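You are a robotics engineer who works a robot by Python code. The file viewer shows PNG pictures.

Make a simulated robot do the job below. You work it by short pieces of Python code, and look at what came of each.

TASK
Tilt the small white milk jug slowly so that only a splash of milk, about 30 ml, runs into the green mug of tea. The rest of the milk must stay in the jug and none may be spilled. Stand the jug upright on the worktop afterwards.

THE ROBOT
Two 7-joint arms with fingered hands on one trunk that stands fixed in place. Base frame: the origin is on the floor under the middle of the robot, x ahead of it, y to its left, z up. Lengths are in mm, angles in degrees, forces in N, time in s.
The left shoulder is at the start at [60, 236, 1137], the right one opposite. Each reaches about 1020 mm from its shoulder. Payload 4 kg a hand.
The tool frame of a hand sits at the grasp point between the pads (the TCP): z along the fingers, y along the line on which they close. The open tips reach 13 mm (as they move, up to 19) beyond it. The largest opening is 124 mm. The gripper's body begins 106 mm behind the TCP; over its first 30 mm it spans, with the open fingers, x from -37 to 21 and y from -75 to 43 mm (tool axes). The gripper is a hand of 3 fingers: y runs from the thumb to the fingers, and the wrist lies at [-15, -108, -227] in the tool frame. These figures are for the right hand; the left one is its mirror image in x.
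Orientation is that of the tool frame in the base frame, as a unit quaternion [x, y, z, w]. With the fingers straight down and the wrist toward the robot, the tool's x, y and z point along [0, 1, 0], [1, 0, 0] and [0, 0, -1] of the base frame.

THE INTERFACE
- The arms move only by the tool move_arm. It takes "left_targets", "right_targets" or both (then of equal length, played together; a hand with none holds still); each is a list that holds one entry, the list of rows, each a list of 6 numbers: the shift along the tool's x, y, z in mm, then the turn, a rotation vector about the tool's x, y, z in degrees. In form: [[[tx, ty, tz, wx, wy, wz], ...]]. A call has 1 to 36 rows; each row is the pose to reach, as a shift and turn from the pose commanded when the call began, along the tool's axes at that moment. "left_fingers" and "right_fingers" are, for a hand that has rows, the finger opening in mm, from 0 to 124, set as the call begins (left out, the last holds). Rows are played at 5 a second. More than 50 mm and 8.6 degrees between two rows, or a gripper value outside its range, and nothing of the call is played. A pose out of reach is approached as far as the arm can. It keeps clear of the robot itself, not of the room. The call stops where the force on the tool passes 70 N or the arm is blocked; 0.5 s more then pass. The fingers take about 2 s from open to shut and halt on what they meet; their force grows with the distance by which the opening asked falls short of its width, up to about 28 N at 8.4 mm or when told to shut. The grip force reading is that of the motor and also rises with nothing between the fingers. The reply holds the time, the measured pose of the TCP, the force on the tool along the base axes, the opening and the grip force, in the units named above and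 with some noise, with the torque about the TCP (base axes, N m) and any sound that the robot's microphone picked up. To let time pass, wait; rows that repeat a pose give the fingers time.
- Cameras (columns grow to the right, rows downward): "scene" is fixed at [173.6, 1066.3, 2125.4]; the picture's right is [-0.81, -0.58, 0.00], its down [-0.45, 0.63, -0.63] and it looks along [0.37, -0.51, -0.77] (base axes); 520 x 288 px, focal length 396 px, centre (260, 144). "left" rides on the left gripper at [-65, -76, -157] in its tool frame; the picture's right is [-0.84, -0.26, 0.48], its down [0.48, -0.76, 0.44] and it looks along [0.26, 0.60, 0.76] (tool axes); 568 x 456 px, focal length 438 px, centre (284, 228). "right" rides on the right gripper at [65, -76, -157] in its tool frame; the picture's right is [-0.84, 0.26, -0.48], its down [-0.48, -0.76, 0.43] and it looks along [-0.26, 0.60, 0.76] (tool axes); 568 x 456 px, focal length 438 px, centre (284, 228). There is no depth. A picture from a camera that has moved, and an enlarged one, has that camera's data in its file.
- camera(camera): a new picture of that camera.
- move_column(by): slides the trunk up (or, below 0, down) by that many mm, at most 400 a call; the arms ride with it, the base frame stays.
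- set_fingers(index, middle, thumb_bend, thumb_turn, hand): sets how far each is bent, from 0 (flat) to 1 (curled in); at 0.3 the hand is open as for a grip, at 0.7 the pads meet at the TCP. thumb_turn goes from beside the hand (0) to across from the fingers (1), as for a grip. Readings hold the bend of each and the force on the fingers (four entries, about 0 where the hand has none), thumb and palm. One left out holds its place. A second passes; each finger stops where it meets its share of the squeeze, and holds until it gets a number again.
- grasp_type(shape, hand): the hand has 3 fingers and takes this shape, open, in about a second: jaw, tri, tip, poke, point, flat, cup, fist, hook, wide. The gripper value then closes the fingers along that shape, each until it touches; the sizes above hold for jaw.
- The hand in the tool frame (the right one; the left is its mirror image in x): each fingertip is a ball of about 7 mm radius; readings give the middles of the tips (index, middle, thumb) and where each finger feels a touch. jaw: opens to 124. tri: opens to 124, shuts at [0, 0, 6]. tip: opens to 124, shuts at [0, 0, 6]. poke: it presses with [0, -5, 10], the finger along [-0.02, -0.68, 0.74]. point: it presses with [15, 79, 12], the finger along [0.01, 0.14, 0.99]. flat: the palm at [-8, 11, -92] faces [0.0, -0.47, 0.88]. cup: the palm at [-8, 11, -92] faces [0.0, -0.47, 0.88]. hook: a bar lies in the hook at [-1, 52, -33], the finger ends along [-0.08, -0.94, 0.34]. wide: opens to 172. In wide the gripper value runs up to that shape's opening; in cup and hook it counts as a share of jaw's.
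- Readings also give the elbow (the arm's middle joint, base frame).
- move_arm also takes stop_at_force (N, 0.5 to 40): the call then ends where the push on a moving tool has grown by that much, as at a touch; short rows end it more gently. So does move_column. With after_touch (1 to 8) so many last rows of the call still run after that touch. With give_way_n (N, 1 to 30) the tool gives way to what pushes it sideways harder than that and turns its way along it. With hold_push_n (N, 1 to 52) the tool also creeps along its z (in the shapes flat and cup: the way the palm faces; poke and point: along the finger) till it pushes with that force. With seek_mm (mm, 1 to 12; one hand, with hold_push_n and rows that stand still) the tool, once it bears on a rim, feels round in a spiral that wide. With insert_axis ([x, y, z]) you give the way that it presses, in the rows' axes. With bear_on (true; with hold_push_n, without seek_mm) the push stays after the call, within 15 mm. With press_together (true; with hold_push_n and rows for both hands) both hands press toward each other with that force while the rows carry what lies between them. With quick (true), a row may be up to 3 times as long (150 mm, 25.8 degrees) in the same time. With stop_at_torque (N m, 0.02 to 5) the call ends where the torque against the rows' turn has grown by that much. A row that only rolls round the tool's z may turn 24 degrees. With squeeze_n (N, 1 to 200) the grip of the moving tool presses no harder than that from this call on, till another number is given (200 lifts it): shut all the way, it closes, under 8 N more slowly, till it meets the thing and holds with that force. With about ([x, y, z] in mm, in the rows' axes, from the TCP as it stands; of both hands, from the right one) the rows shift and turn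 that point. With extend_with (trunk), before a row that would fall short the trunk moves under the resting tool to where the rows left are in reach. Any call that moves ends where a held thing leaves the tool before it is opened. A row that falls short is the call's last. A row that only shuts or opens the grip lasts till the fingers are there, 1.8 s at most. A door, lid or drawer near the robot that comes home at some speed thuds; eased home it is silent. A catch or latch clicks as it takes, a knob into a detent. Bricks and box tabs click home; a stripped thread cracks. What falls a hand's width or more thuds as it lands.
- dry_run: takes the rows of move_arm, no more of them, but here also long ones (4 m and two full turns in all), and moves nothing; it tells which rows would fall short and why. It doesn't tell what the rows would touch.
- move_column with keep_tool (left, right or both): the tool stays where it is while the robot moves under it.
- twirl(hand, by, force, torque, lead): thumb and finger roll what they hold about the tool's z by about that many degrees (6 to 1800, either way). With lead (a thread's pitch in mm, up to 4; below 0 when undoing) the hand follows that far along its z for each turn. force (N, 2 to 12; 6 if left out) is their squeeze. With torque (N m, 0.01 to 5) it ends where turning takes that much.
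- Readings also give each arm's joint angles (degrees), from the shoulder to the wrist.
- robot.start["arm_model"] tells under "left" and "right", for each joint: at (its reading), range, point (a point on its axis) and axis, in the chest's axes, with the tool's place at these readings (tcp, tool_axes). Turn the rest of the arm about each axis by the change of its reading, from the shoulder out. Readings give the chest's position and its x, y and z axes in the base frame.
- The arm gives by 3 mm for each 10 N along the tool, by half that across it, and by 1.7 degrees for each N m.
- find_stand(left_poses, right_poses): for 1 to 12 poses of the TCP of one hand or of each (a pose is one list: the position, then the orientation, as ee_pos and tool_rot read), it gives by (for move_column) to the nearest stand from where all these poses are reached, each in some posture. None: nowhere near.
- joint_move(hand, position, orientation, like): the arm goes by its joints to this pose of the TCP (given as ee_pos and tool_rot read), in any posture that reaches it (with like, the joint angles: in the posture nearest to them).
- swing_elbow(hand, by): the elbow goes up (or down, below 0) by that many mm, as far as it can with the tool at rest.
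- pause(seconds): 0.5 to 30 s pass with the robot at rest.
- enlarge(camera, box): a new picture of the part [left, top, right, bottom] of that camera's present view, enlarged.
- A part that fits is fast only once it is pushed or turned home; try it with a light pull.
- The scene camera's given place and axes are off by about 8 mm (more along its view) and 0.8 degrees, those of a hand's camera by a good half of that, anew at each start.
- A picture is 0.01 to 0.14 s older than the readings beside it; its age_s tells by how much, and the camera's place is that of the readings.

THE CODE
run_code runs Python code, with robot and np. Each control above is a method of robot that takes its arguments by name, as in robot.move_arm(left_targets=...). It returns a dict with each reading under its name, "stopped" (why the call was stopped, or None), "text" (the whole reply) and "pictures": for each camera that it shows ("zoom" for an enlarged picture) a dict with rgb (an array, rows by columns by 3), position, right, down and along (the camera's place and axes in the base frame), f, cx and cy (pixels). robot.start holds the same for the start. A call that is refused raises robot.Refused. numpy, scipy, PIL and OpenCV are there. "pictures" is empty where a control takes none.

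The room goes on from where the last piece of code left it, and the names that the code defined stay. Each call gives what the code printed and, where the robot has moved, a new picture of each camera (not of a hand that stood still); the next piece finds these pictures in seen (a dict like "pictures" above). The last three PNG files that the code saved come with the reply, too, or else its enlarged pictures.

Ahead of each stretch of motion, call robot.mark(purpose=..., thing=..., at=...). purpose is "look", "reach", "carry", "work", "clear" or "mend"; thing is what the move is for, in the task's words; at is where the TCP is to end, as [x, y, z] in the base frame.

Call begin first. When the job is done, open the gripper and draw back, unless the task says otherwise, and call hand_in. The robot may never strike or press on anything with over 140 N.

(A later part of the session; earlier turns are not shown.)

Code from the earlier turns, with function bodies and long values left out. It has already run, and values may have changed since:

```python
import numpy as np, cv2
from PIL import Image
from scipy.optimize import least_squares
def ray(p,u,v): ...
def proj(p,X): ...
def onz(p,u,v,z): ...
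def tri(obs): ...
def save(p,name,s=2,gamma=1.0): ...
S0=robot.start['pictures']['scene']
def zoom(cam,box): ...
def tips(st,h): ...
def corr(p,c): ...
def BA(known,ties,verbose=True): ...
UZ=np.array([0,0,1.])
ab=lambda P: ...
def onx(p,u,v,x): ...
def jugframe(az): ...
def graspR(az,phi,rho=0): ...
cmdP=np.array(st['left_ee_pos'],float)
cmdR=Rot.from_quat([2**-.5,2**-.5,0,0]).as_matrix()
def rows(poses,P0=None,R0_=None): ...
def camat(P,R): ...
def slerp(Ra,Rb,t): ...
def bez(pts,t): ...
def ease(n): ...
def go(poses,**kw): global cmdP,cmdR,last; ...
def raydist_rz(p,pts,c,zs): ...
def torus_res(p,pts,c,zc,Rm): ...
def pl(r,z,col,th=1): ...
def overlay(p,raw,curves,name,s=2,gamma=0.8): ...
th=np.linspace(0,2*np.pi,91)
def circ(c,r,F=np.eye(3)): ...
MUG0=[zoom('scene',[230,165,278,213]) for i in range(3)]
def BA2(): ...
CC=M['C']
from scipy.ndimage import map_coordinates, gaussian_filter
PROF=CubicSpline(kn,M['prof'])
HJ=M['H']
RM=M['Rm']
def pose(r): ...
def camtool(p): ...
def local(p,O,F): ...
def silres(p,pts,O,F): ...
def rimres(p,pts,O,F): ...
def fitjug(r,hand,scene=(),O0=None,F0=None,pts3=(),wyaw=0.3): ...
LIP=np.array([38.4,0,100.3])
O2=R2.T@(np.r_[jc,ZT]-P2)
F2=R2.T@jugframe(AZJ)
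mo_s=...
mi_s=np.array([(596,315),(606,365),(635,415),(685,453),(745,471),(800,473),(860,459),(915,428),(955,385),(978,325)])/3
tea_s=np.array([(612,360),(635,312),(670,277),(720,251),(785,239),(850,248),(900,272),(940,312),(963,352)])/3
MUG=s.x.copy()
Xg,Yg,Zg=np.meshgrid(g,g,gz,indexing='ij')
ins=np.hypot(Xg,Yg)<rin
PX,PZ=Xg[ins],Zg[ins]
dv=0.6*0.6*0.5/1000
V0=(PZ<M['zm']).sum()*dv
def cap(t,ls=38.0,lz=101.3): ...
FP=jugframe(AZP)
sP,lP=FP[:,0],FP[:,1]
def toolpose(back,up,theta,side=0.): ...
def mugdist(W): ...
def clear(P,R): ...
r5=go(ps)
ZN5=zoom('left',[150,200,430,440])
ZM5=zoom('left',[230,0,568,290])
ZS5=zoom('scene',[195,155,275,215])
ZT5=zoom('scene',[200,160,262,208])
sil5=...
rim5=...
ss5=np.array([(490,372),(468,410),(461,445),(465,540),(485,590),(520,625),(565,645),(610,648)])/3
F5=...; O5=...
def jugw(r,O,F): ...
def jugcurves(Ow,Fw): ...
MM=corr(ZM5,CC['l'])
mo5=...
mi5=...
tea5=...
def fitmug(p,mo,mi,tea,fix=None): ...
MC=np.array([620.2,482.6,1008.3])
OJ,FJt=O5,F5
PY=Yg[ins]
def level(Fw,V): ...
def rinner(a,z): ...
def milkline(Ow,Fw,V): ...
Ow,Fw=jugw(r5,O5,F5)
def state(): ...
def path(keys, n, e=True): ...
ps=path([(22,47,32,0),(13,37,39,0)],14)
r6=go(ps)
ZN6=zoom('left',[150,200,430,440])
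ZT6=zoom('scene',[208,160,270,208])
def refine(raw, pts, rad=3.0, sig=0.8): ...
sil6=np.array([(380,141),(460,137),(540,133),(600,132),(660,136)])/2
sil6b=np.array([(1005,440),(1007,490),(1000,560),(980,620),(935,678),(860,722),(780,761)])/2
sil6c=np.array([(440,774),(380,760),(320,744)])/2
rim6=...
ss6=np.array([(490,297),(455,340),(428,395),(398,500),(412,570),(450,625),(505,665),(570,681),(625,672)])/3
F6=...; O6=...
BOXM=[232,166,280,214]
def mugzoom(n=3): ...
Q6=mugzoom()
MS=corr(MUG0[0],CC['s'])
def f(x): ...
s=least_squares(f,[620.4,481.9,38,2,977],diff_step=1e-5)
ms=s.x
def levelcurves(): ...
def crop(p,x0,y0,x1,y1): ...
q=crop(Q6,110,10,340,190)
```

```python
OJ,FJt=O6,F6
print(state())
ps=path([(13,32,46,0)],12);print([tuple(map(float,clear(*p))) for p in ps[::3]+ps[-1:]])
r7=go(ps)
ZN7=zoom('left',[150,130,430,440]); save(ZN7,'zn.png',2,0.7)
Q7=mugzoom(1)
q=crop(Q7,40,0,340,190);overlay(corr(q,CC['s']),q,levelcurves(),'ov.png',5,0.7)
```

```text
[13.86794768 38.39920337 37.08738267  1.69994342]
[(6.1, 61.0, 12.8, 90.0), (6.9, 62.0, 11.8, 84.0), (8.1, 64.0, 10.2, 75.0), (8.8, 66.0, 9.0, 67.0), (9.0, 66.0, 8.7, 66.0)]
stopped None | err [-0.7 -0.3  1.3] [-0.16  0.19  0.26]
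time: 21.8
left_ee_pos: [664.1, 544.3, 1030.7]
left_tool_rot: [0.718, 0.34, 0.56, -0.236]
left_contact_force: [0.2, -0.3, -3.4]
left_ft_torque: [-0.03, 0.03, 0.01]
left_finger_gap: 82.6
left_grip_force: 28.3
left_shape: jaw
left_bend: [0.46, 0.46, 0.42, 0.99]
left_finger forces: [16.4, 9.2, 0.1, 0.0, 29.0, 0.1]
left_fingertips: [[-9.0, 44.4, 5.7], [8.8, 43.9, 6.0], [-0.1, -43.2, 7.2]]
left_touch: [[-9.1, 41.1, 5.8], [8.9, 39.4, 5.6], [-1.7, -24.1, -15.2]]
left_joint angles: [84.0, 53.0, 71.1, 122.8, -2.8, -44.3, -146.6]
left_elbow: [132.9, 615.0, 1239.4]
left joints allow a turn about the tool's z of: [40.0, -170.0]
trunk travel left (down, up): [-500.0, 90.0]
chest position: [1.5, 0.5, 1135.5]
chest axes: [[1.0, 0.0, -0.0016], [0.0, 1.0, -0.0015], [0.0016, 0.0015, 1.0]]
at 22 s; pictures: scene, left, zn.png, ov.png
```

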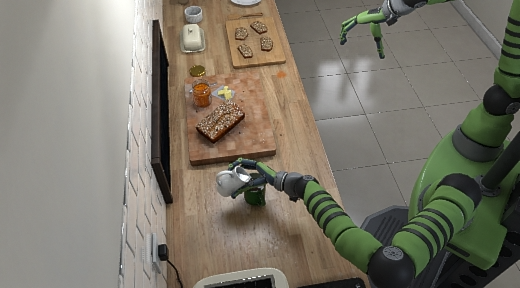

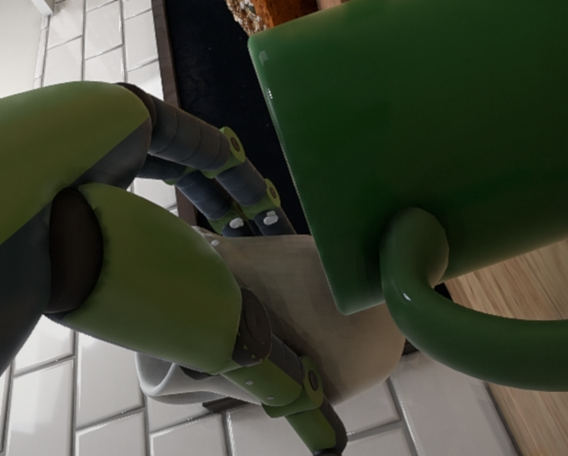

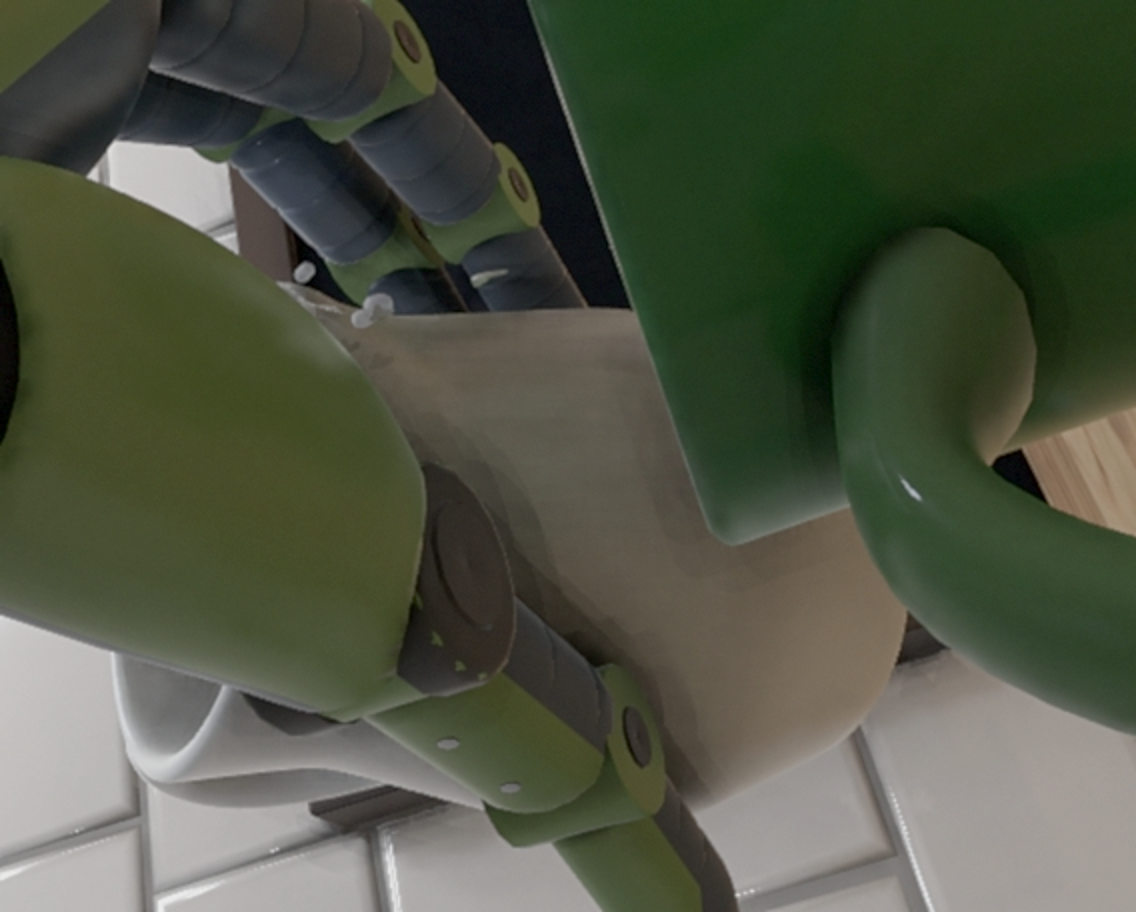

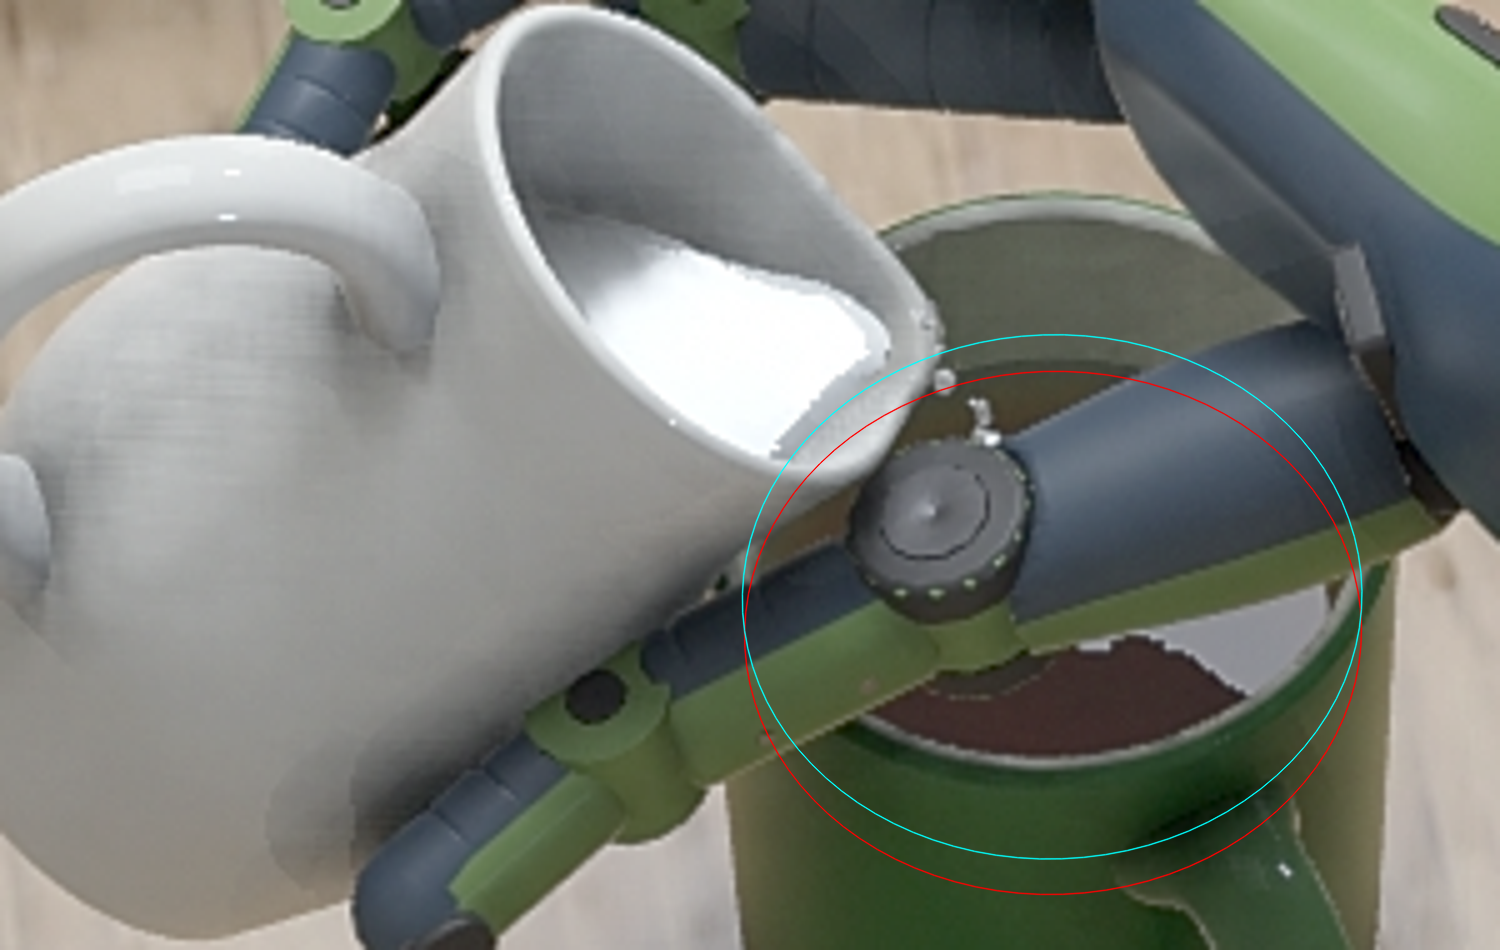

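```python
RT=35.3;AREA=np.pi*RT**2
azfar=np.arctan2(ms[1]-S0['position'][1],ms[0]-S0['position'][0])
def wallprofile(p,a0=-8,a1=10):
    q=corr(p,CC['s']);dz=np.arange(-8,20,0.2);im=p['rgb'].astype(float).mean(2);out=[]
    for a in np.radians(np.arange(a0,a1+.1,1.0)):
        W=np.stack([ms[0]+RT*np.cos(azfar+a)+0*dz,ms[1]+RT*np.sin(azfar+a)+0*dz,ms[4]+dz],1);uv=proj(q,W)-0.5
        out.append(map_coordinates(im,[uv[:,1],uv[:,0]],order=3))
    return dz,np.mean(out,0)
def teal(p,**k):
    dz,pr=wallprofile(p,**k);g_=gaussian_filter(np.gradient(pr,dz),1.5);m=(dz>-2)&(dz<13);i=np.argmax(np.where(m,np.abs(g_),0));return dz[i],g_[i]
for p in MUG0: print('ref',teal(p))
print('Q7',teal(Q7))
Q7b=mugzoom(1);print('Q7b',teal(Q7b),Q7b['age_s'])
for p in (MUG0[0],Q7,Q7b): print(wallprofile(p)[1][10:110:4].round(0))
q=crop(Q7b,40,0,340,190);overlay(corr(q,CC['s']),q,[],'ov.png',5,0.7)
ZN7b=zoom('left',[150,200,430,440]); save(ZN7b,'zn.png',2,0.7)
```

```text
ref (np.float64(0.6000000000000085), np.float64(24.135211661937532))
ref (np.float64(0.6000000000000085), np.float64(23.87556062112027))
ref (np.float64(0.6000000000000085), np.float64(24.267640541079057))
Q7 (np.float64(2.6000000000000085), np.float64(14.970708550785229))
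Q7b (np.float64(2.8000000000000096), np.float64(13.792146563590238)) 0.097
[29. 30. 31. 32. 33. 33. 31. 31. 45. 65. 74. 74. 74. 76. 79. 81. 83. 85.
 87. 88. 89. 91. 92. 93. 93.]
[38. 35. 36. 36. 36. 36. 36. 36. 37. 35. 37. 50. 55. 54. 54. 55. 55. 54.
 54. 55. 55. 55. 54. 55. 57.]
[39. 37. 37. 37. 37. 38. 38. 37. 38. 36. 35. 44. 54. 56. 55. 55. 55. 54.
 54. 55. 55. 55. 55. 56. 57.]
at 24 s; pictures: ov.png, zn.png
```

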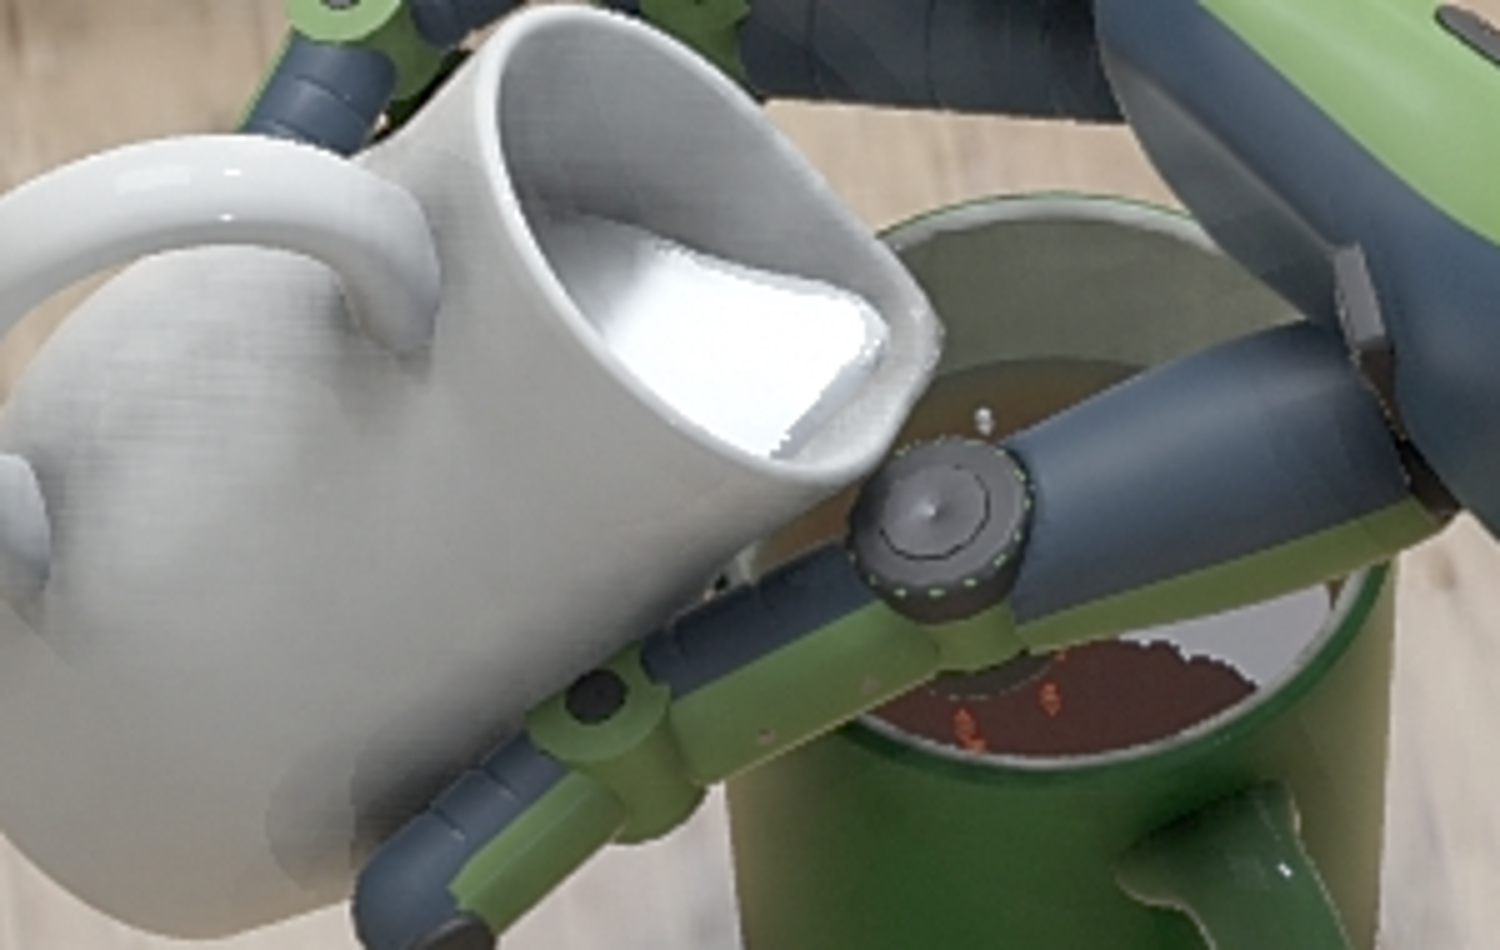

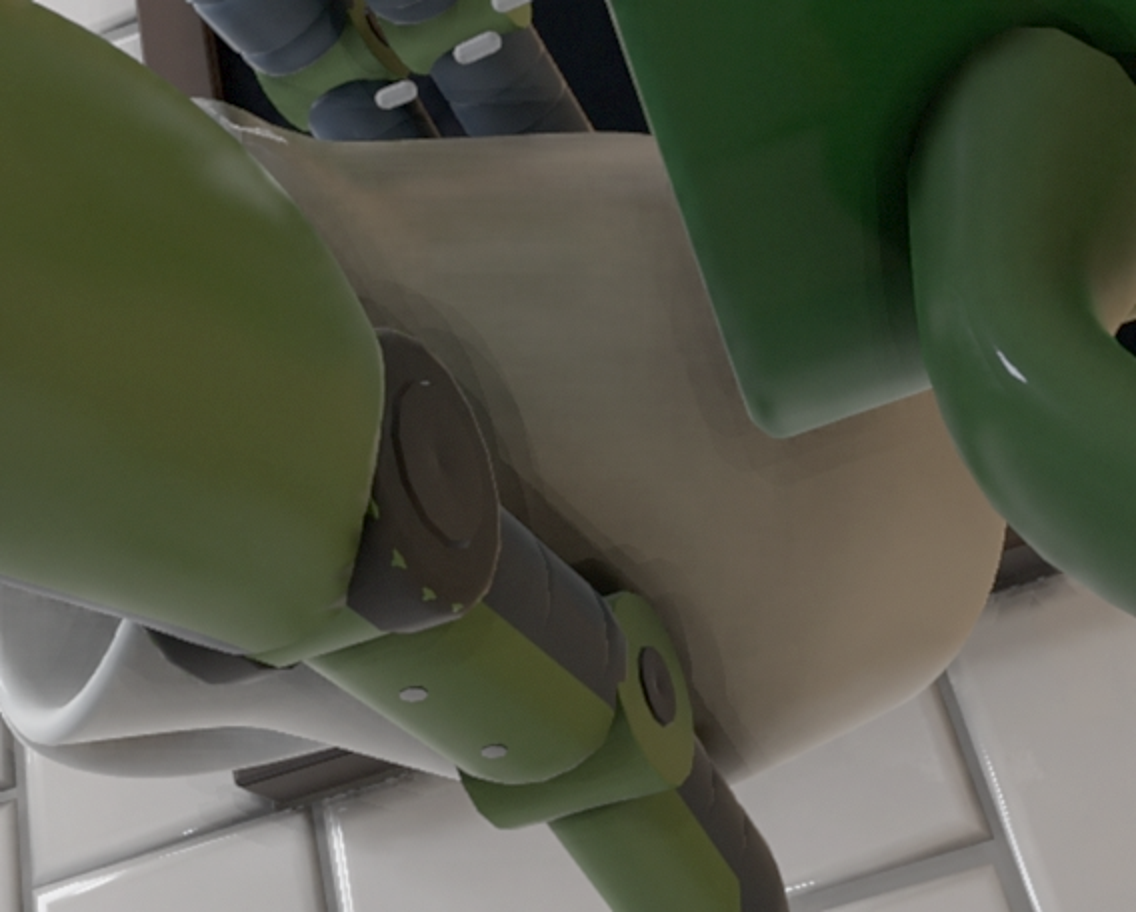

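```python
ps=path([(13,31,50.5,0)],10)
r8=go(ps)
Q8=mugzoom(1);print('ml',(teal(Q8)[0]-0.6)*AREA/1000,teal(Q8))
ZN8=zoom('left',[150,130,430,440]); save(ZN8,'zn.png',2,0.7)
Q8b=mugzoom(1);print('ml',(teal(Q8b)[0]-0.6)*AREA/1000,teal(Q8b))
for p in (Q8,Q8b): print(wallprofile(p)[1][10:110:4].round(0))
q=crop(Q8b,40,0,340,190);overlay(corr(q,CC['s']),q,levelcurves(),'ov.png',5,0.7)
```

```text
stopped None | err [-1.2  1.  -0.2] [-0.34  0.16  0.33]
time: 25.9
left_ee_pos: [664.0, 546.1, 1033.2]
left_tool_rot: [0.696, 0.33, 0.587, -0.248]
left_contact_force: [0.2, 0.0, -4.2]
left_ft_torque: [0.01, 0.06, 0.0]
left_finger_gap: 82.6
left_grip_force: 28.2
left_shape: jaw
left_bend: [0.46, 0.46, 0.42, 0.99]
left_finger forces: [16.5, 9.2, 0.0, 0.0, 29.0, 0.0]
left_fingertips: [[-9.0, 44.4, 5.7], [8.8, 43.9, 6.0], [-0.1, -43.2, 7.2]]
left_touch: [[-8.6, 41.5, 5.9], [7.8, 39.6, 6.0], [-2.0, -24.8, -15.4]]
left_joint angles: [84.5, 56.2, 71.2, 123.4, -8.0, -47.0, -148.7]
left_elbow: [126.6, 619.7, 1222.6]
left joints allow a turn about the tool's z of: [40.0, -180.0]
trunk travel left (down, up): [-500.0, 90.0]
chest position: [1.2, 1.4, 1138.9]
chest axes: [[1.0, 0.0, -0.0016], [0.0, 1.0, -0.0015], [0.0016, 0.0015, 1.0]]
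ml 14.092945882962175 (np.float64(4.20000000000001), np.float64(10.242873121741884))
ml 15.658828758846866 (np.float64(4.600000000000012), np.float64(5.07499120474839))
[43. 44. 44. 44. 44. 44. 44. 43. 43. 43. 42. 40. 42. 51. 55. 53. 53. 53.
 53. 53. 54. 54. 55. 56. 56.]
[53. 53. 53. 53. 53. 53. 53. 53. 52. 52. 51. 50. 48. 50. 54. 53. 53. 53.
 53. 53. 54. 54. 54. 56. 56.]
at 27 s; pictures: scene, left, zn.png, ov.png
```

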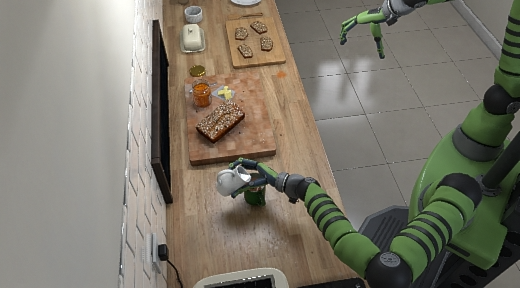

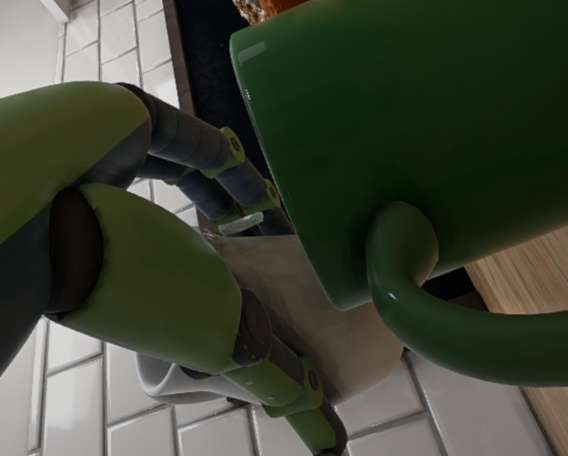

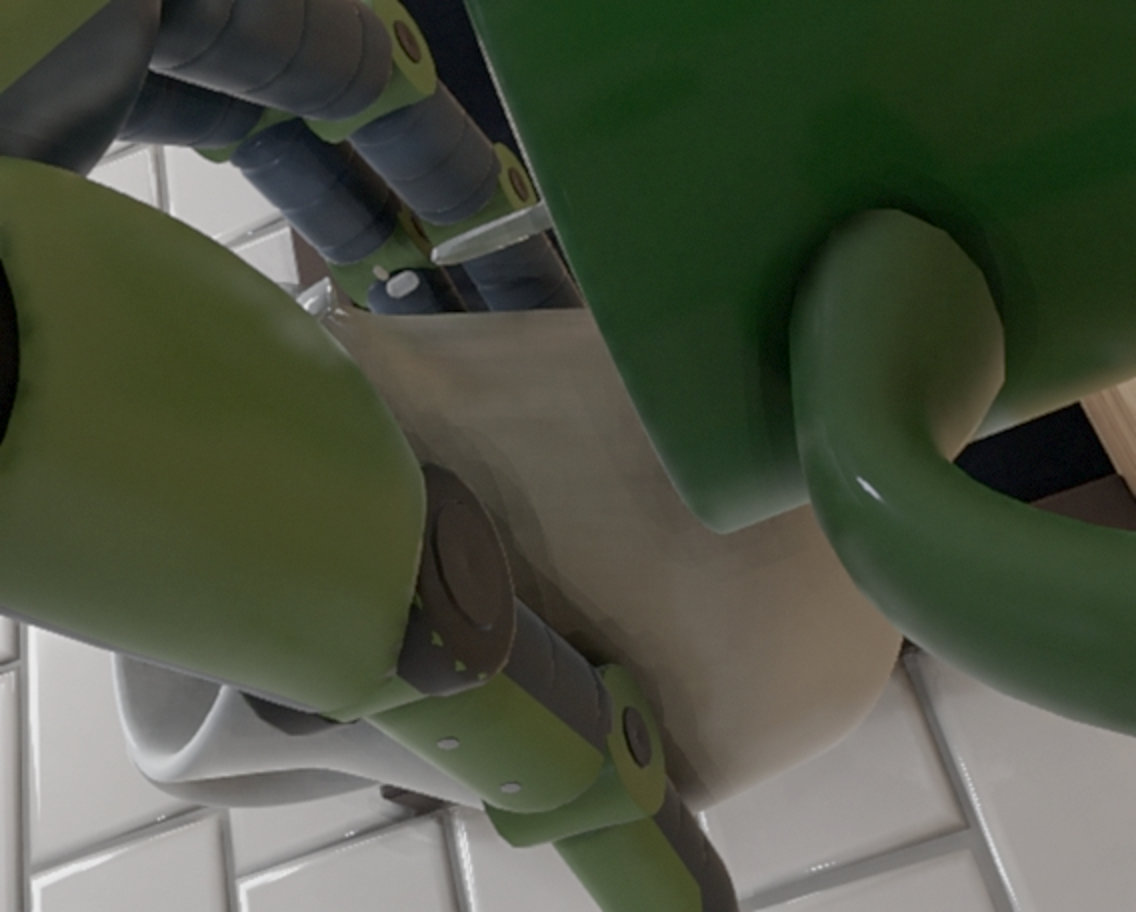

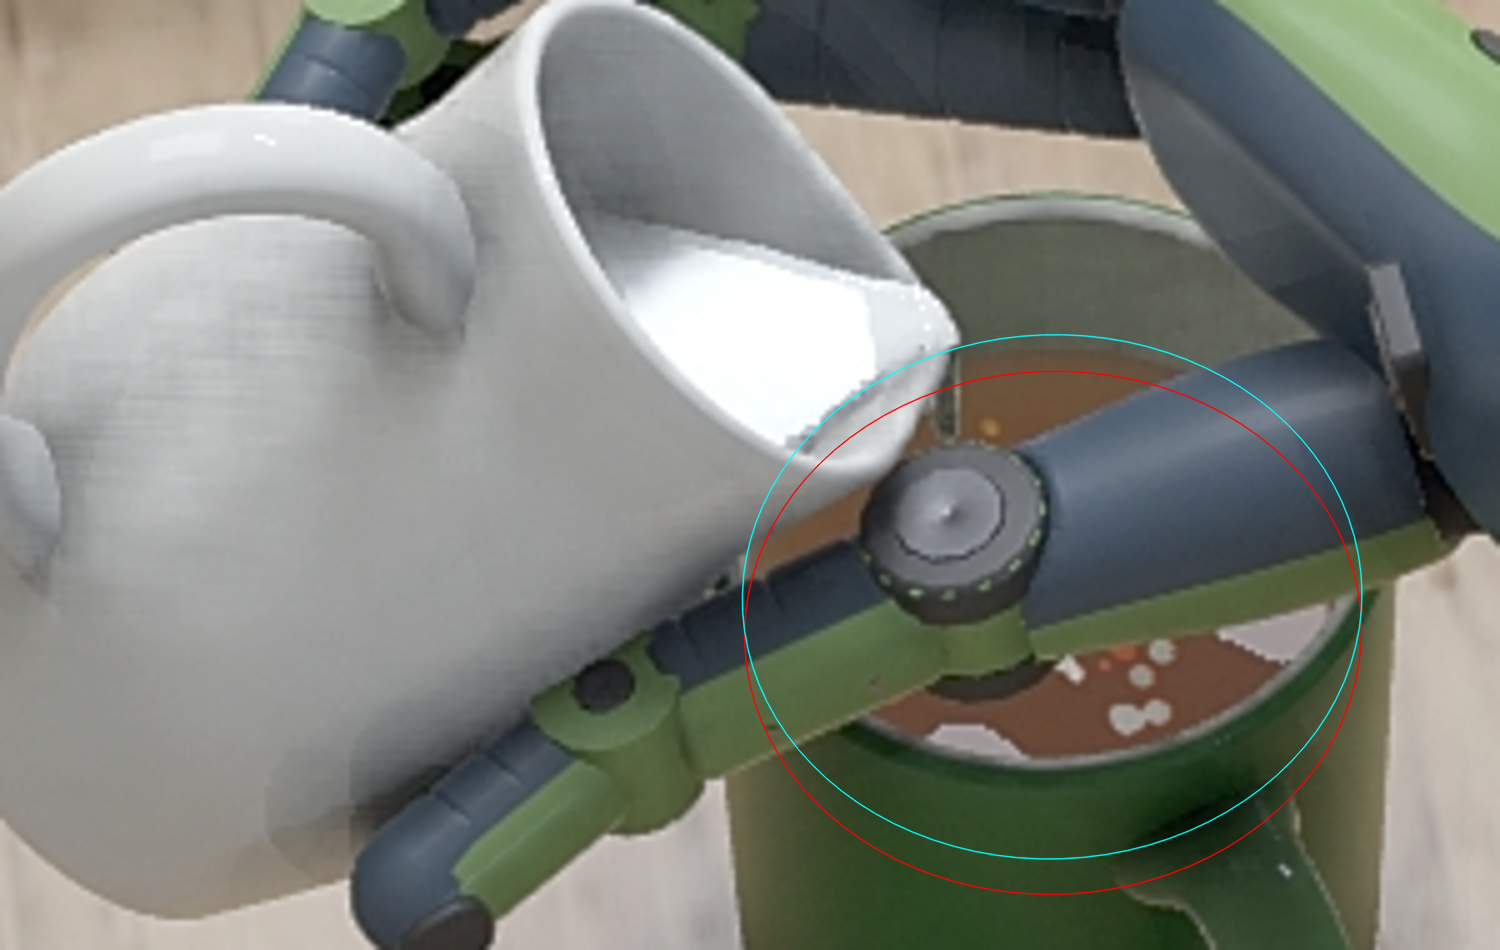

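```python
Q9=mugzoom(1);ZN9=zoom('left',[190,170,310,280])
def wallrgb(p,a0=-8,a1=12):
    q=corr(p,CC['s']);dz=np.arange(-8,20,0.1);im=p['rgb'].astype(float);out=[]
    for a in np.radians(np.arange(a0,a1+.1,1.0)):
        W=np.stack([ms[0]+RT*np.cos(azfar+a)+0*dz,ms[1]+RT*np.sin(azfar+a)+0*dz,ms[4]+dz],1);uv=proj(q,W)-0.5
        out.append(np.stack([map_coordinates(im[...,k],[uv[:,1],uv[:,0]],order=3) for k in range(3)],1))
    return dz,np.mean(out,0)
def teal2(p,**k):
    dz,pr=wallrgb(p,**k);g_=np.linalg.norm(gaussian_filter(np.gradient(pr,dz,axis=0),(3,0)),axis=1);m=(dz>-2)&(dz<14);i=np.argmax(np.where(m,g_,0));return round(dz[i],2),round(g_[i],1)
for n,p in (('ref',MUG0[0]),('Q7',Q7),('Q7b',Q7b),('Q8',Q8),('Q8b',Q8b),('Q9',Q9)): print(n,teal2(p),wallrgb(p)[1][60].round(0))
q=crop(Q9,130,30,300,170);overlay(corr(q,CC['s']),q,levelcurves(),'ov.png',8,0.7)
save(ZN9,'zn.png',1.5,0.7)
```

```text
ref (np.float64(0.6), np.float64(43.0)) [35. 36. 28.]
Q7 (np.float64(2.5), np.float64(27.4)) [40. 40. 28.]
Q7b (np.float64(2.9), np.float64(24.3)) [44. 41. 29.]
Q8 (np.float64(4.1), np.float64(18.2)) [60. 46. 31.]
Q8b (np.float64(4.5), np.float64(10.3)) [74. 53. 33.]
Q9 (np.float64(6.6), np.float64(39.8)) [120.  92.  66.]
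at 29 s; pictures: ov.png, zn.png
```

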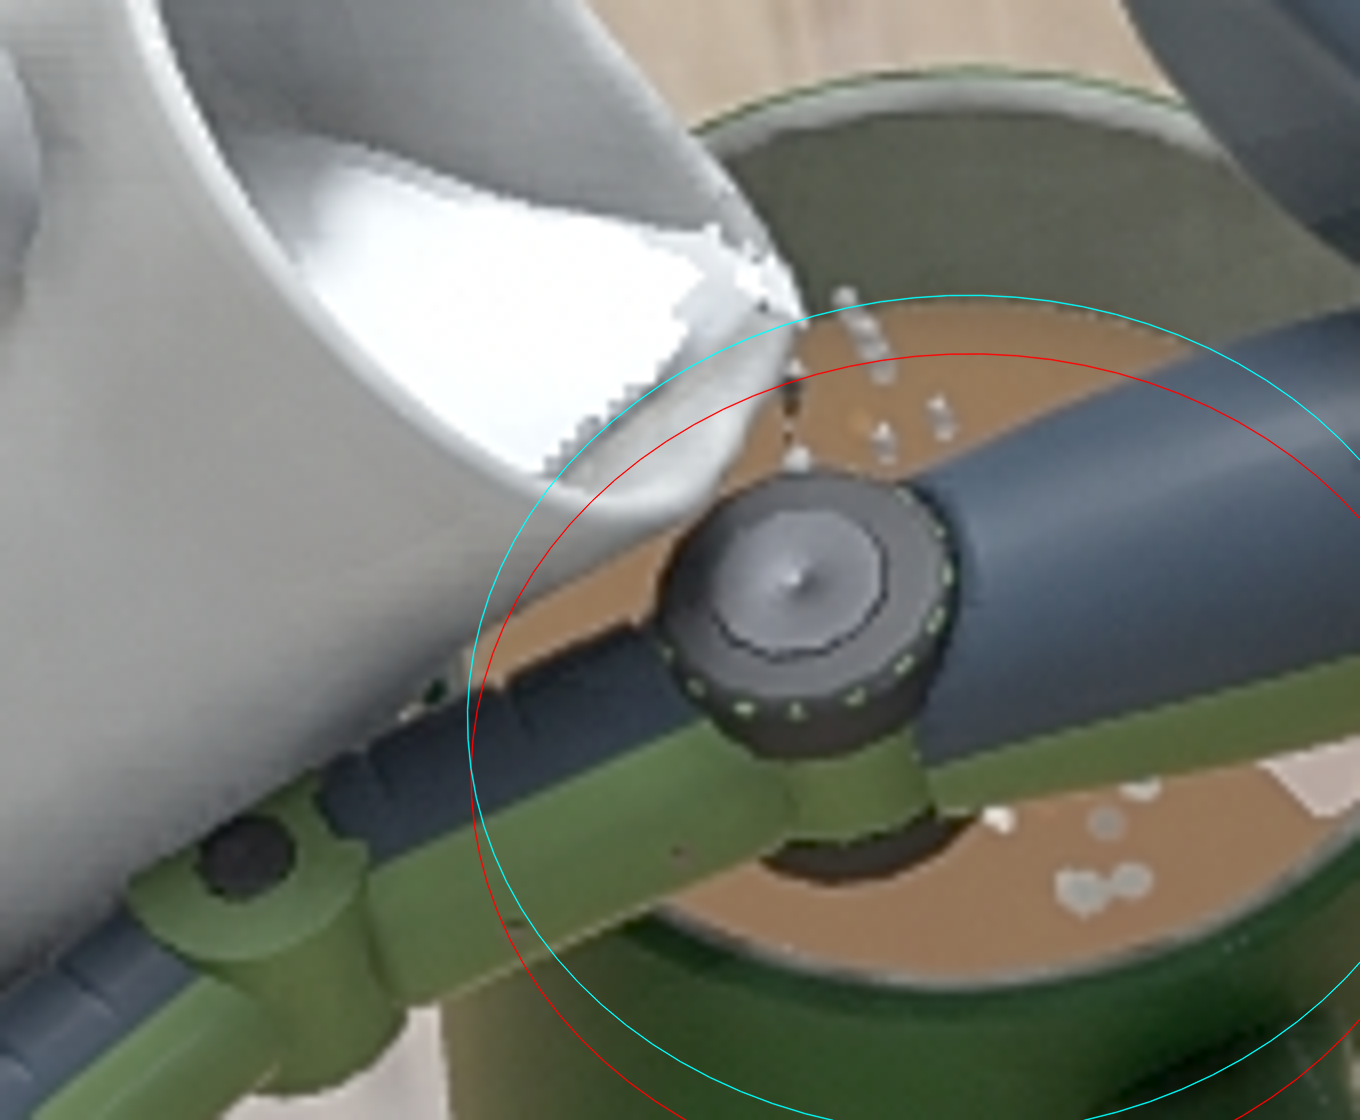

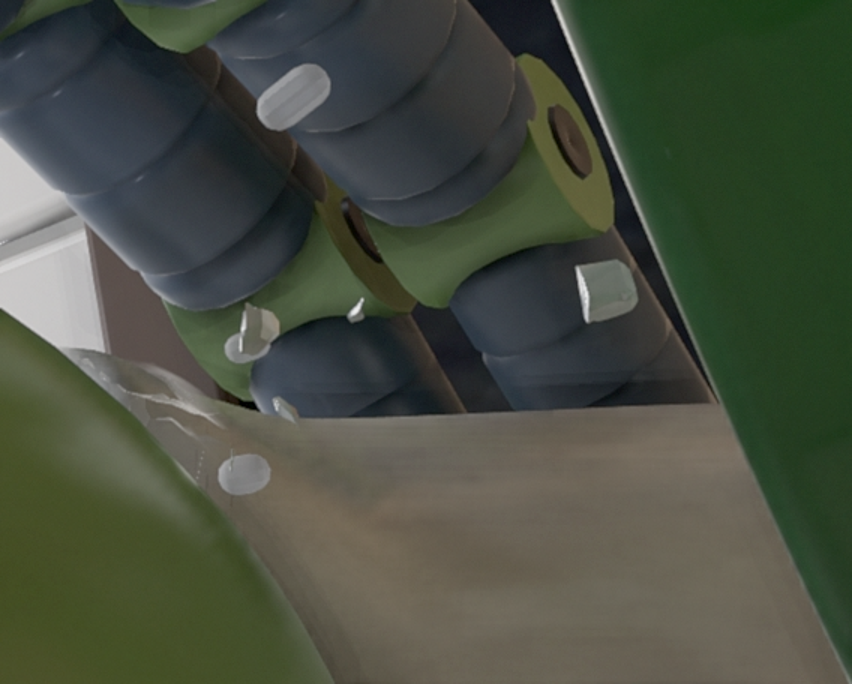

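```python
Q10=mugzoom(1);ZN10=zoom('left',[190,170,310,280])
print('Q10',teal2(Q10),wallrgb(Q10)[1][60].round(0))
for a0,a1 in ((8,16),(-16,-8)):
    print(a0,[teal2(p,a0=a0,a1=a1) for p in (MUG0[0],Q6,Q7,Q7b,Q10)])
tiles=[]
for p in (MUG0[0],Q6,Q7,Q7b,Q8,Q9,Q10):
    u,v=proj(corr(p,CC['s']),[ms[0]+RT*np.cos(azfar),ms[1]+RT*np.sin(azfar),ms[4]])[0];u=int(round(u));v=int(round(v))
    tiles.append(p['rgb'][v-42:v+22,u-25:u+10])
save(np.concatenate(tiles,1),'tiles.png',6.5,0.6)
q=crop(Q10,130,30,300,170);overlay(corr(q,CC['s']),q,levelcurves(),'ov.png',8,0.7)
save(ZN10,'zn.png',1.5,0.7)
```

```text
Q10 (np.float64(7.6), np.float64(70.8)) [137. 111.  83.]
8 [(np.float64(0.6), np.float64(54.3)), (np.float64(0.6), np.float64(31.7)), (np.float64(2.5), np.float64(28.4)), (np.float64(2.9), np.float64(26.5)), (np.float64(12.2), np.float64(45.4))]
-16 [(np.float64(0.7), np.float64(36.7)), (np.float64(8.9), np.float64(6.3)), (np.float64(2.7), np.float64(28.3)), (np.float64(2.9), np.float64(26.3)), (np.float64(7.8), np.float64(67.5))]
at 31 s; pictures: tiles.png, ov.png, zn.png
```

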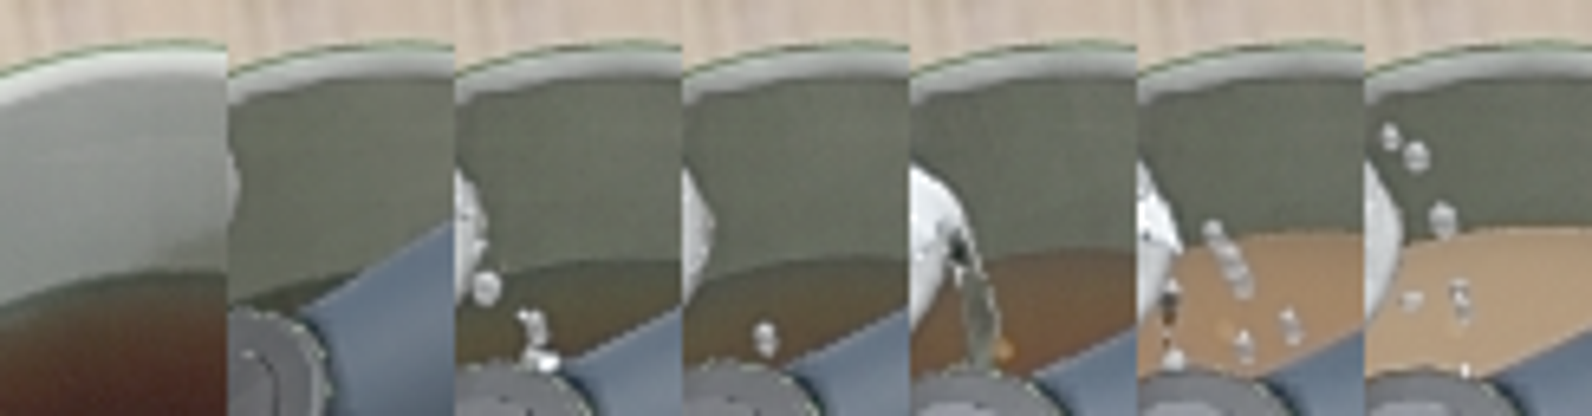

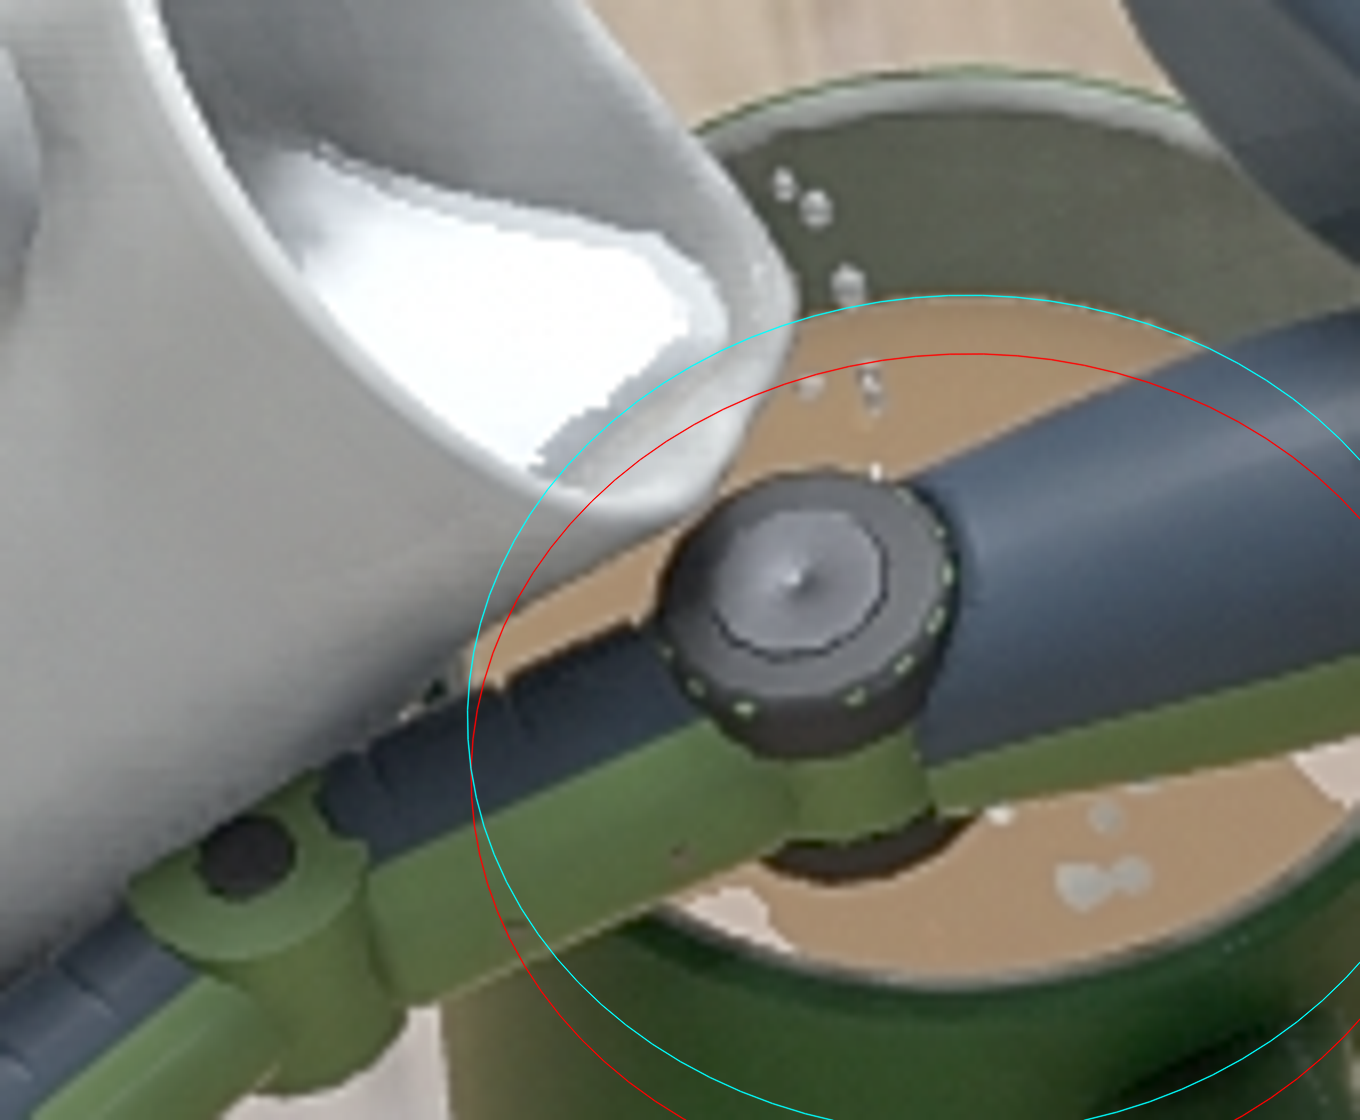

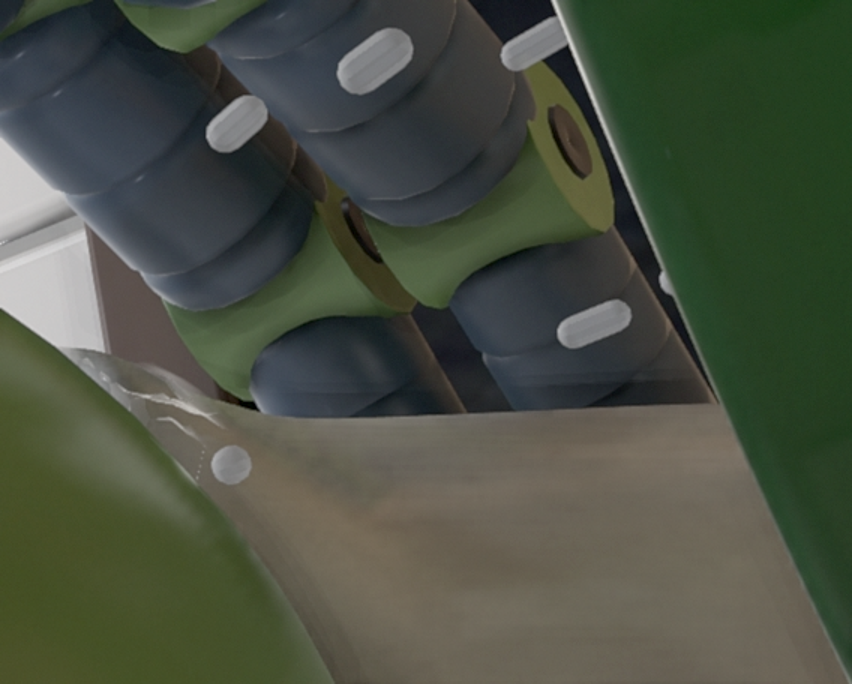

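```python
Q11=mugzoom(1);lv=teal2(Q11,a0=-14,a1=2);print('before',lv)
if lv[0]<8.7:
    r9=go(path([(13,31,51.2,0)],4))
    Q12=mugzoom(1);print('after',teal2(Q12,a0=-14,a1=2))
    q=crop(Q12,130,30,300,170);overlay(corr(q,CC['s']),q,levelcurves(),'ov.png',8,0.7)
tl=[]
for p,r,V in ((Q6,r6,V0),(Q7b,r7,V0-3),(Q10,r8,V0-21.5)):
    q=crop(p,115,0,235,110);Ow,Fw=jugw(r,O6,F6)
    overlay(corr(q,CC['s']),q,[(milkline(Ow,Fw,V),(255,0,0)),(milkline(Ow,Fw,V-6),(0,0,255)),jugcurves(Ow,Fw)[0]],'t.png',5,0.7);tl.append(np.array(Image.open('t.png')))
Image.fromarray(np.concatenate(tl,1)).save('t.png')
```

```text
before (np.float64(7.6), np.float64(80.3))
stopped None | err [-1.6  0.3  1.4] [-0.03  0.09  0.19]
time: 32.6
left_ee_pos: [663.6, 545.4, 1035.6]
left_tool_rot: [0.692, 0.326, 0.593, -0.251]
left_contact_force: [-0.1, -0.5, -4.3]
left_ft_torque: [0.02, 0.04, 0.01]
left_finger_gap: 82.6
left_grip_force: 27.9
left_shape: jaw
left_bend: [0.46, 0.46, 0.42, 0.99]
left_finger forces: [16.4, 9.4, 0.1, 0.1, 28.9, 0.1]
left_fingertips: [[-9.0, 44.4, 5.7], [8.8, 43.9, 6.0], [-0.1, -43.2, 7.2]]
left_touch: [[-8.7, 41.3, 6.3], [7.8, 40.0, 6.3], [-1.6, -23.9, -15.9]]
left_joint angles: [84.4, 56.5, 70.9, 123.3, -9.0, -47.5, -148.9]
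left_elbow: [128.8, 620.1, 1222.5]
left joints allow a turn about the tool's z of: [40.0, -180.0]
trunk travel left (down, up): [-500.0, 90.0]
chest position: [1.2, 1.4, 1138.9]
chest axes: [[1.0, 0.0, -0.0016], [0.0, 1.0, -0.0015], [0.0016, 0.0015, 1.0]]
after (np.float64(7.7), np.float64(80.5))
at 33 s; pictures: scene, ov.png, t.png
```

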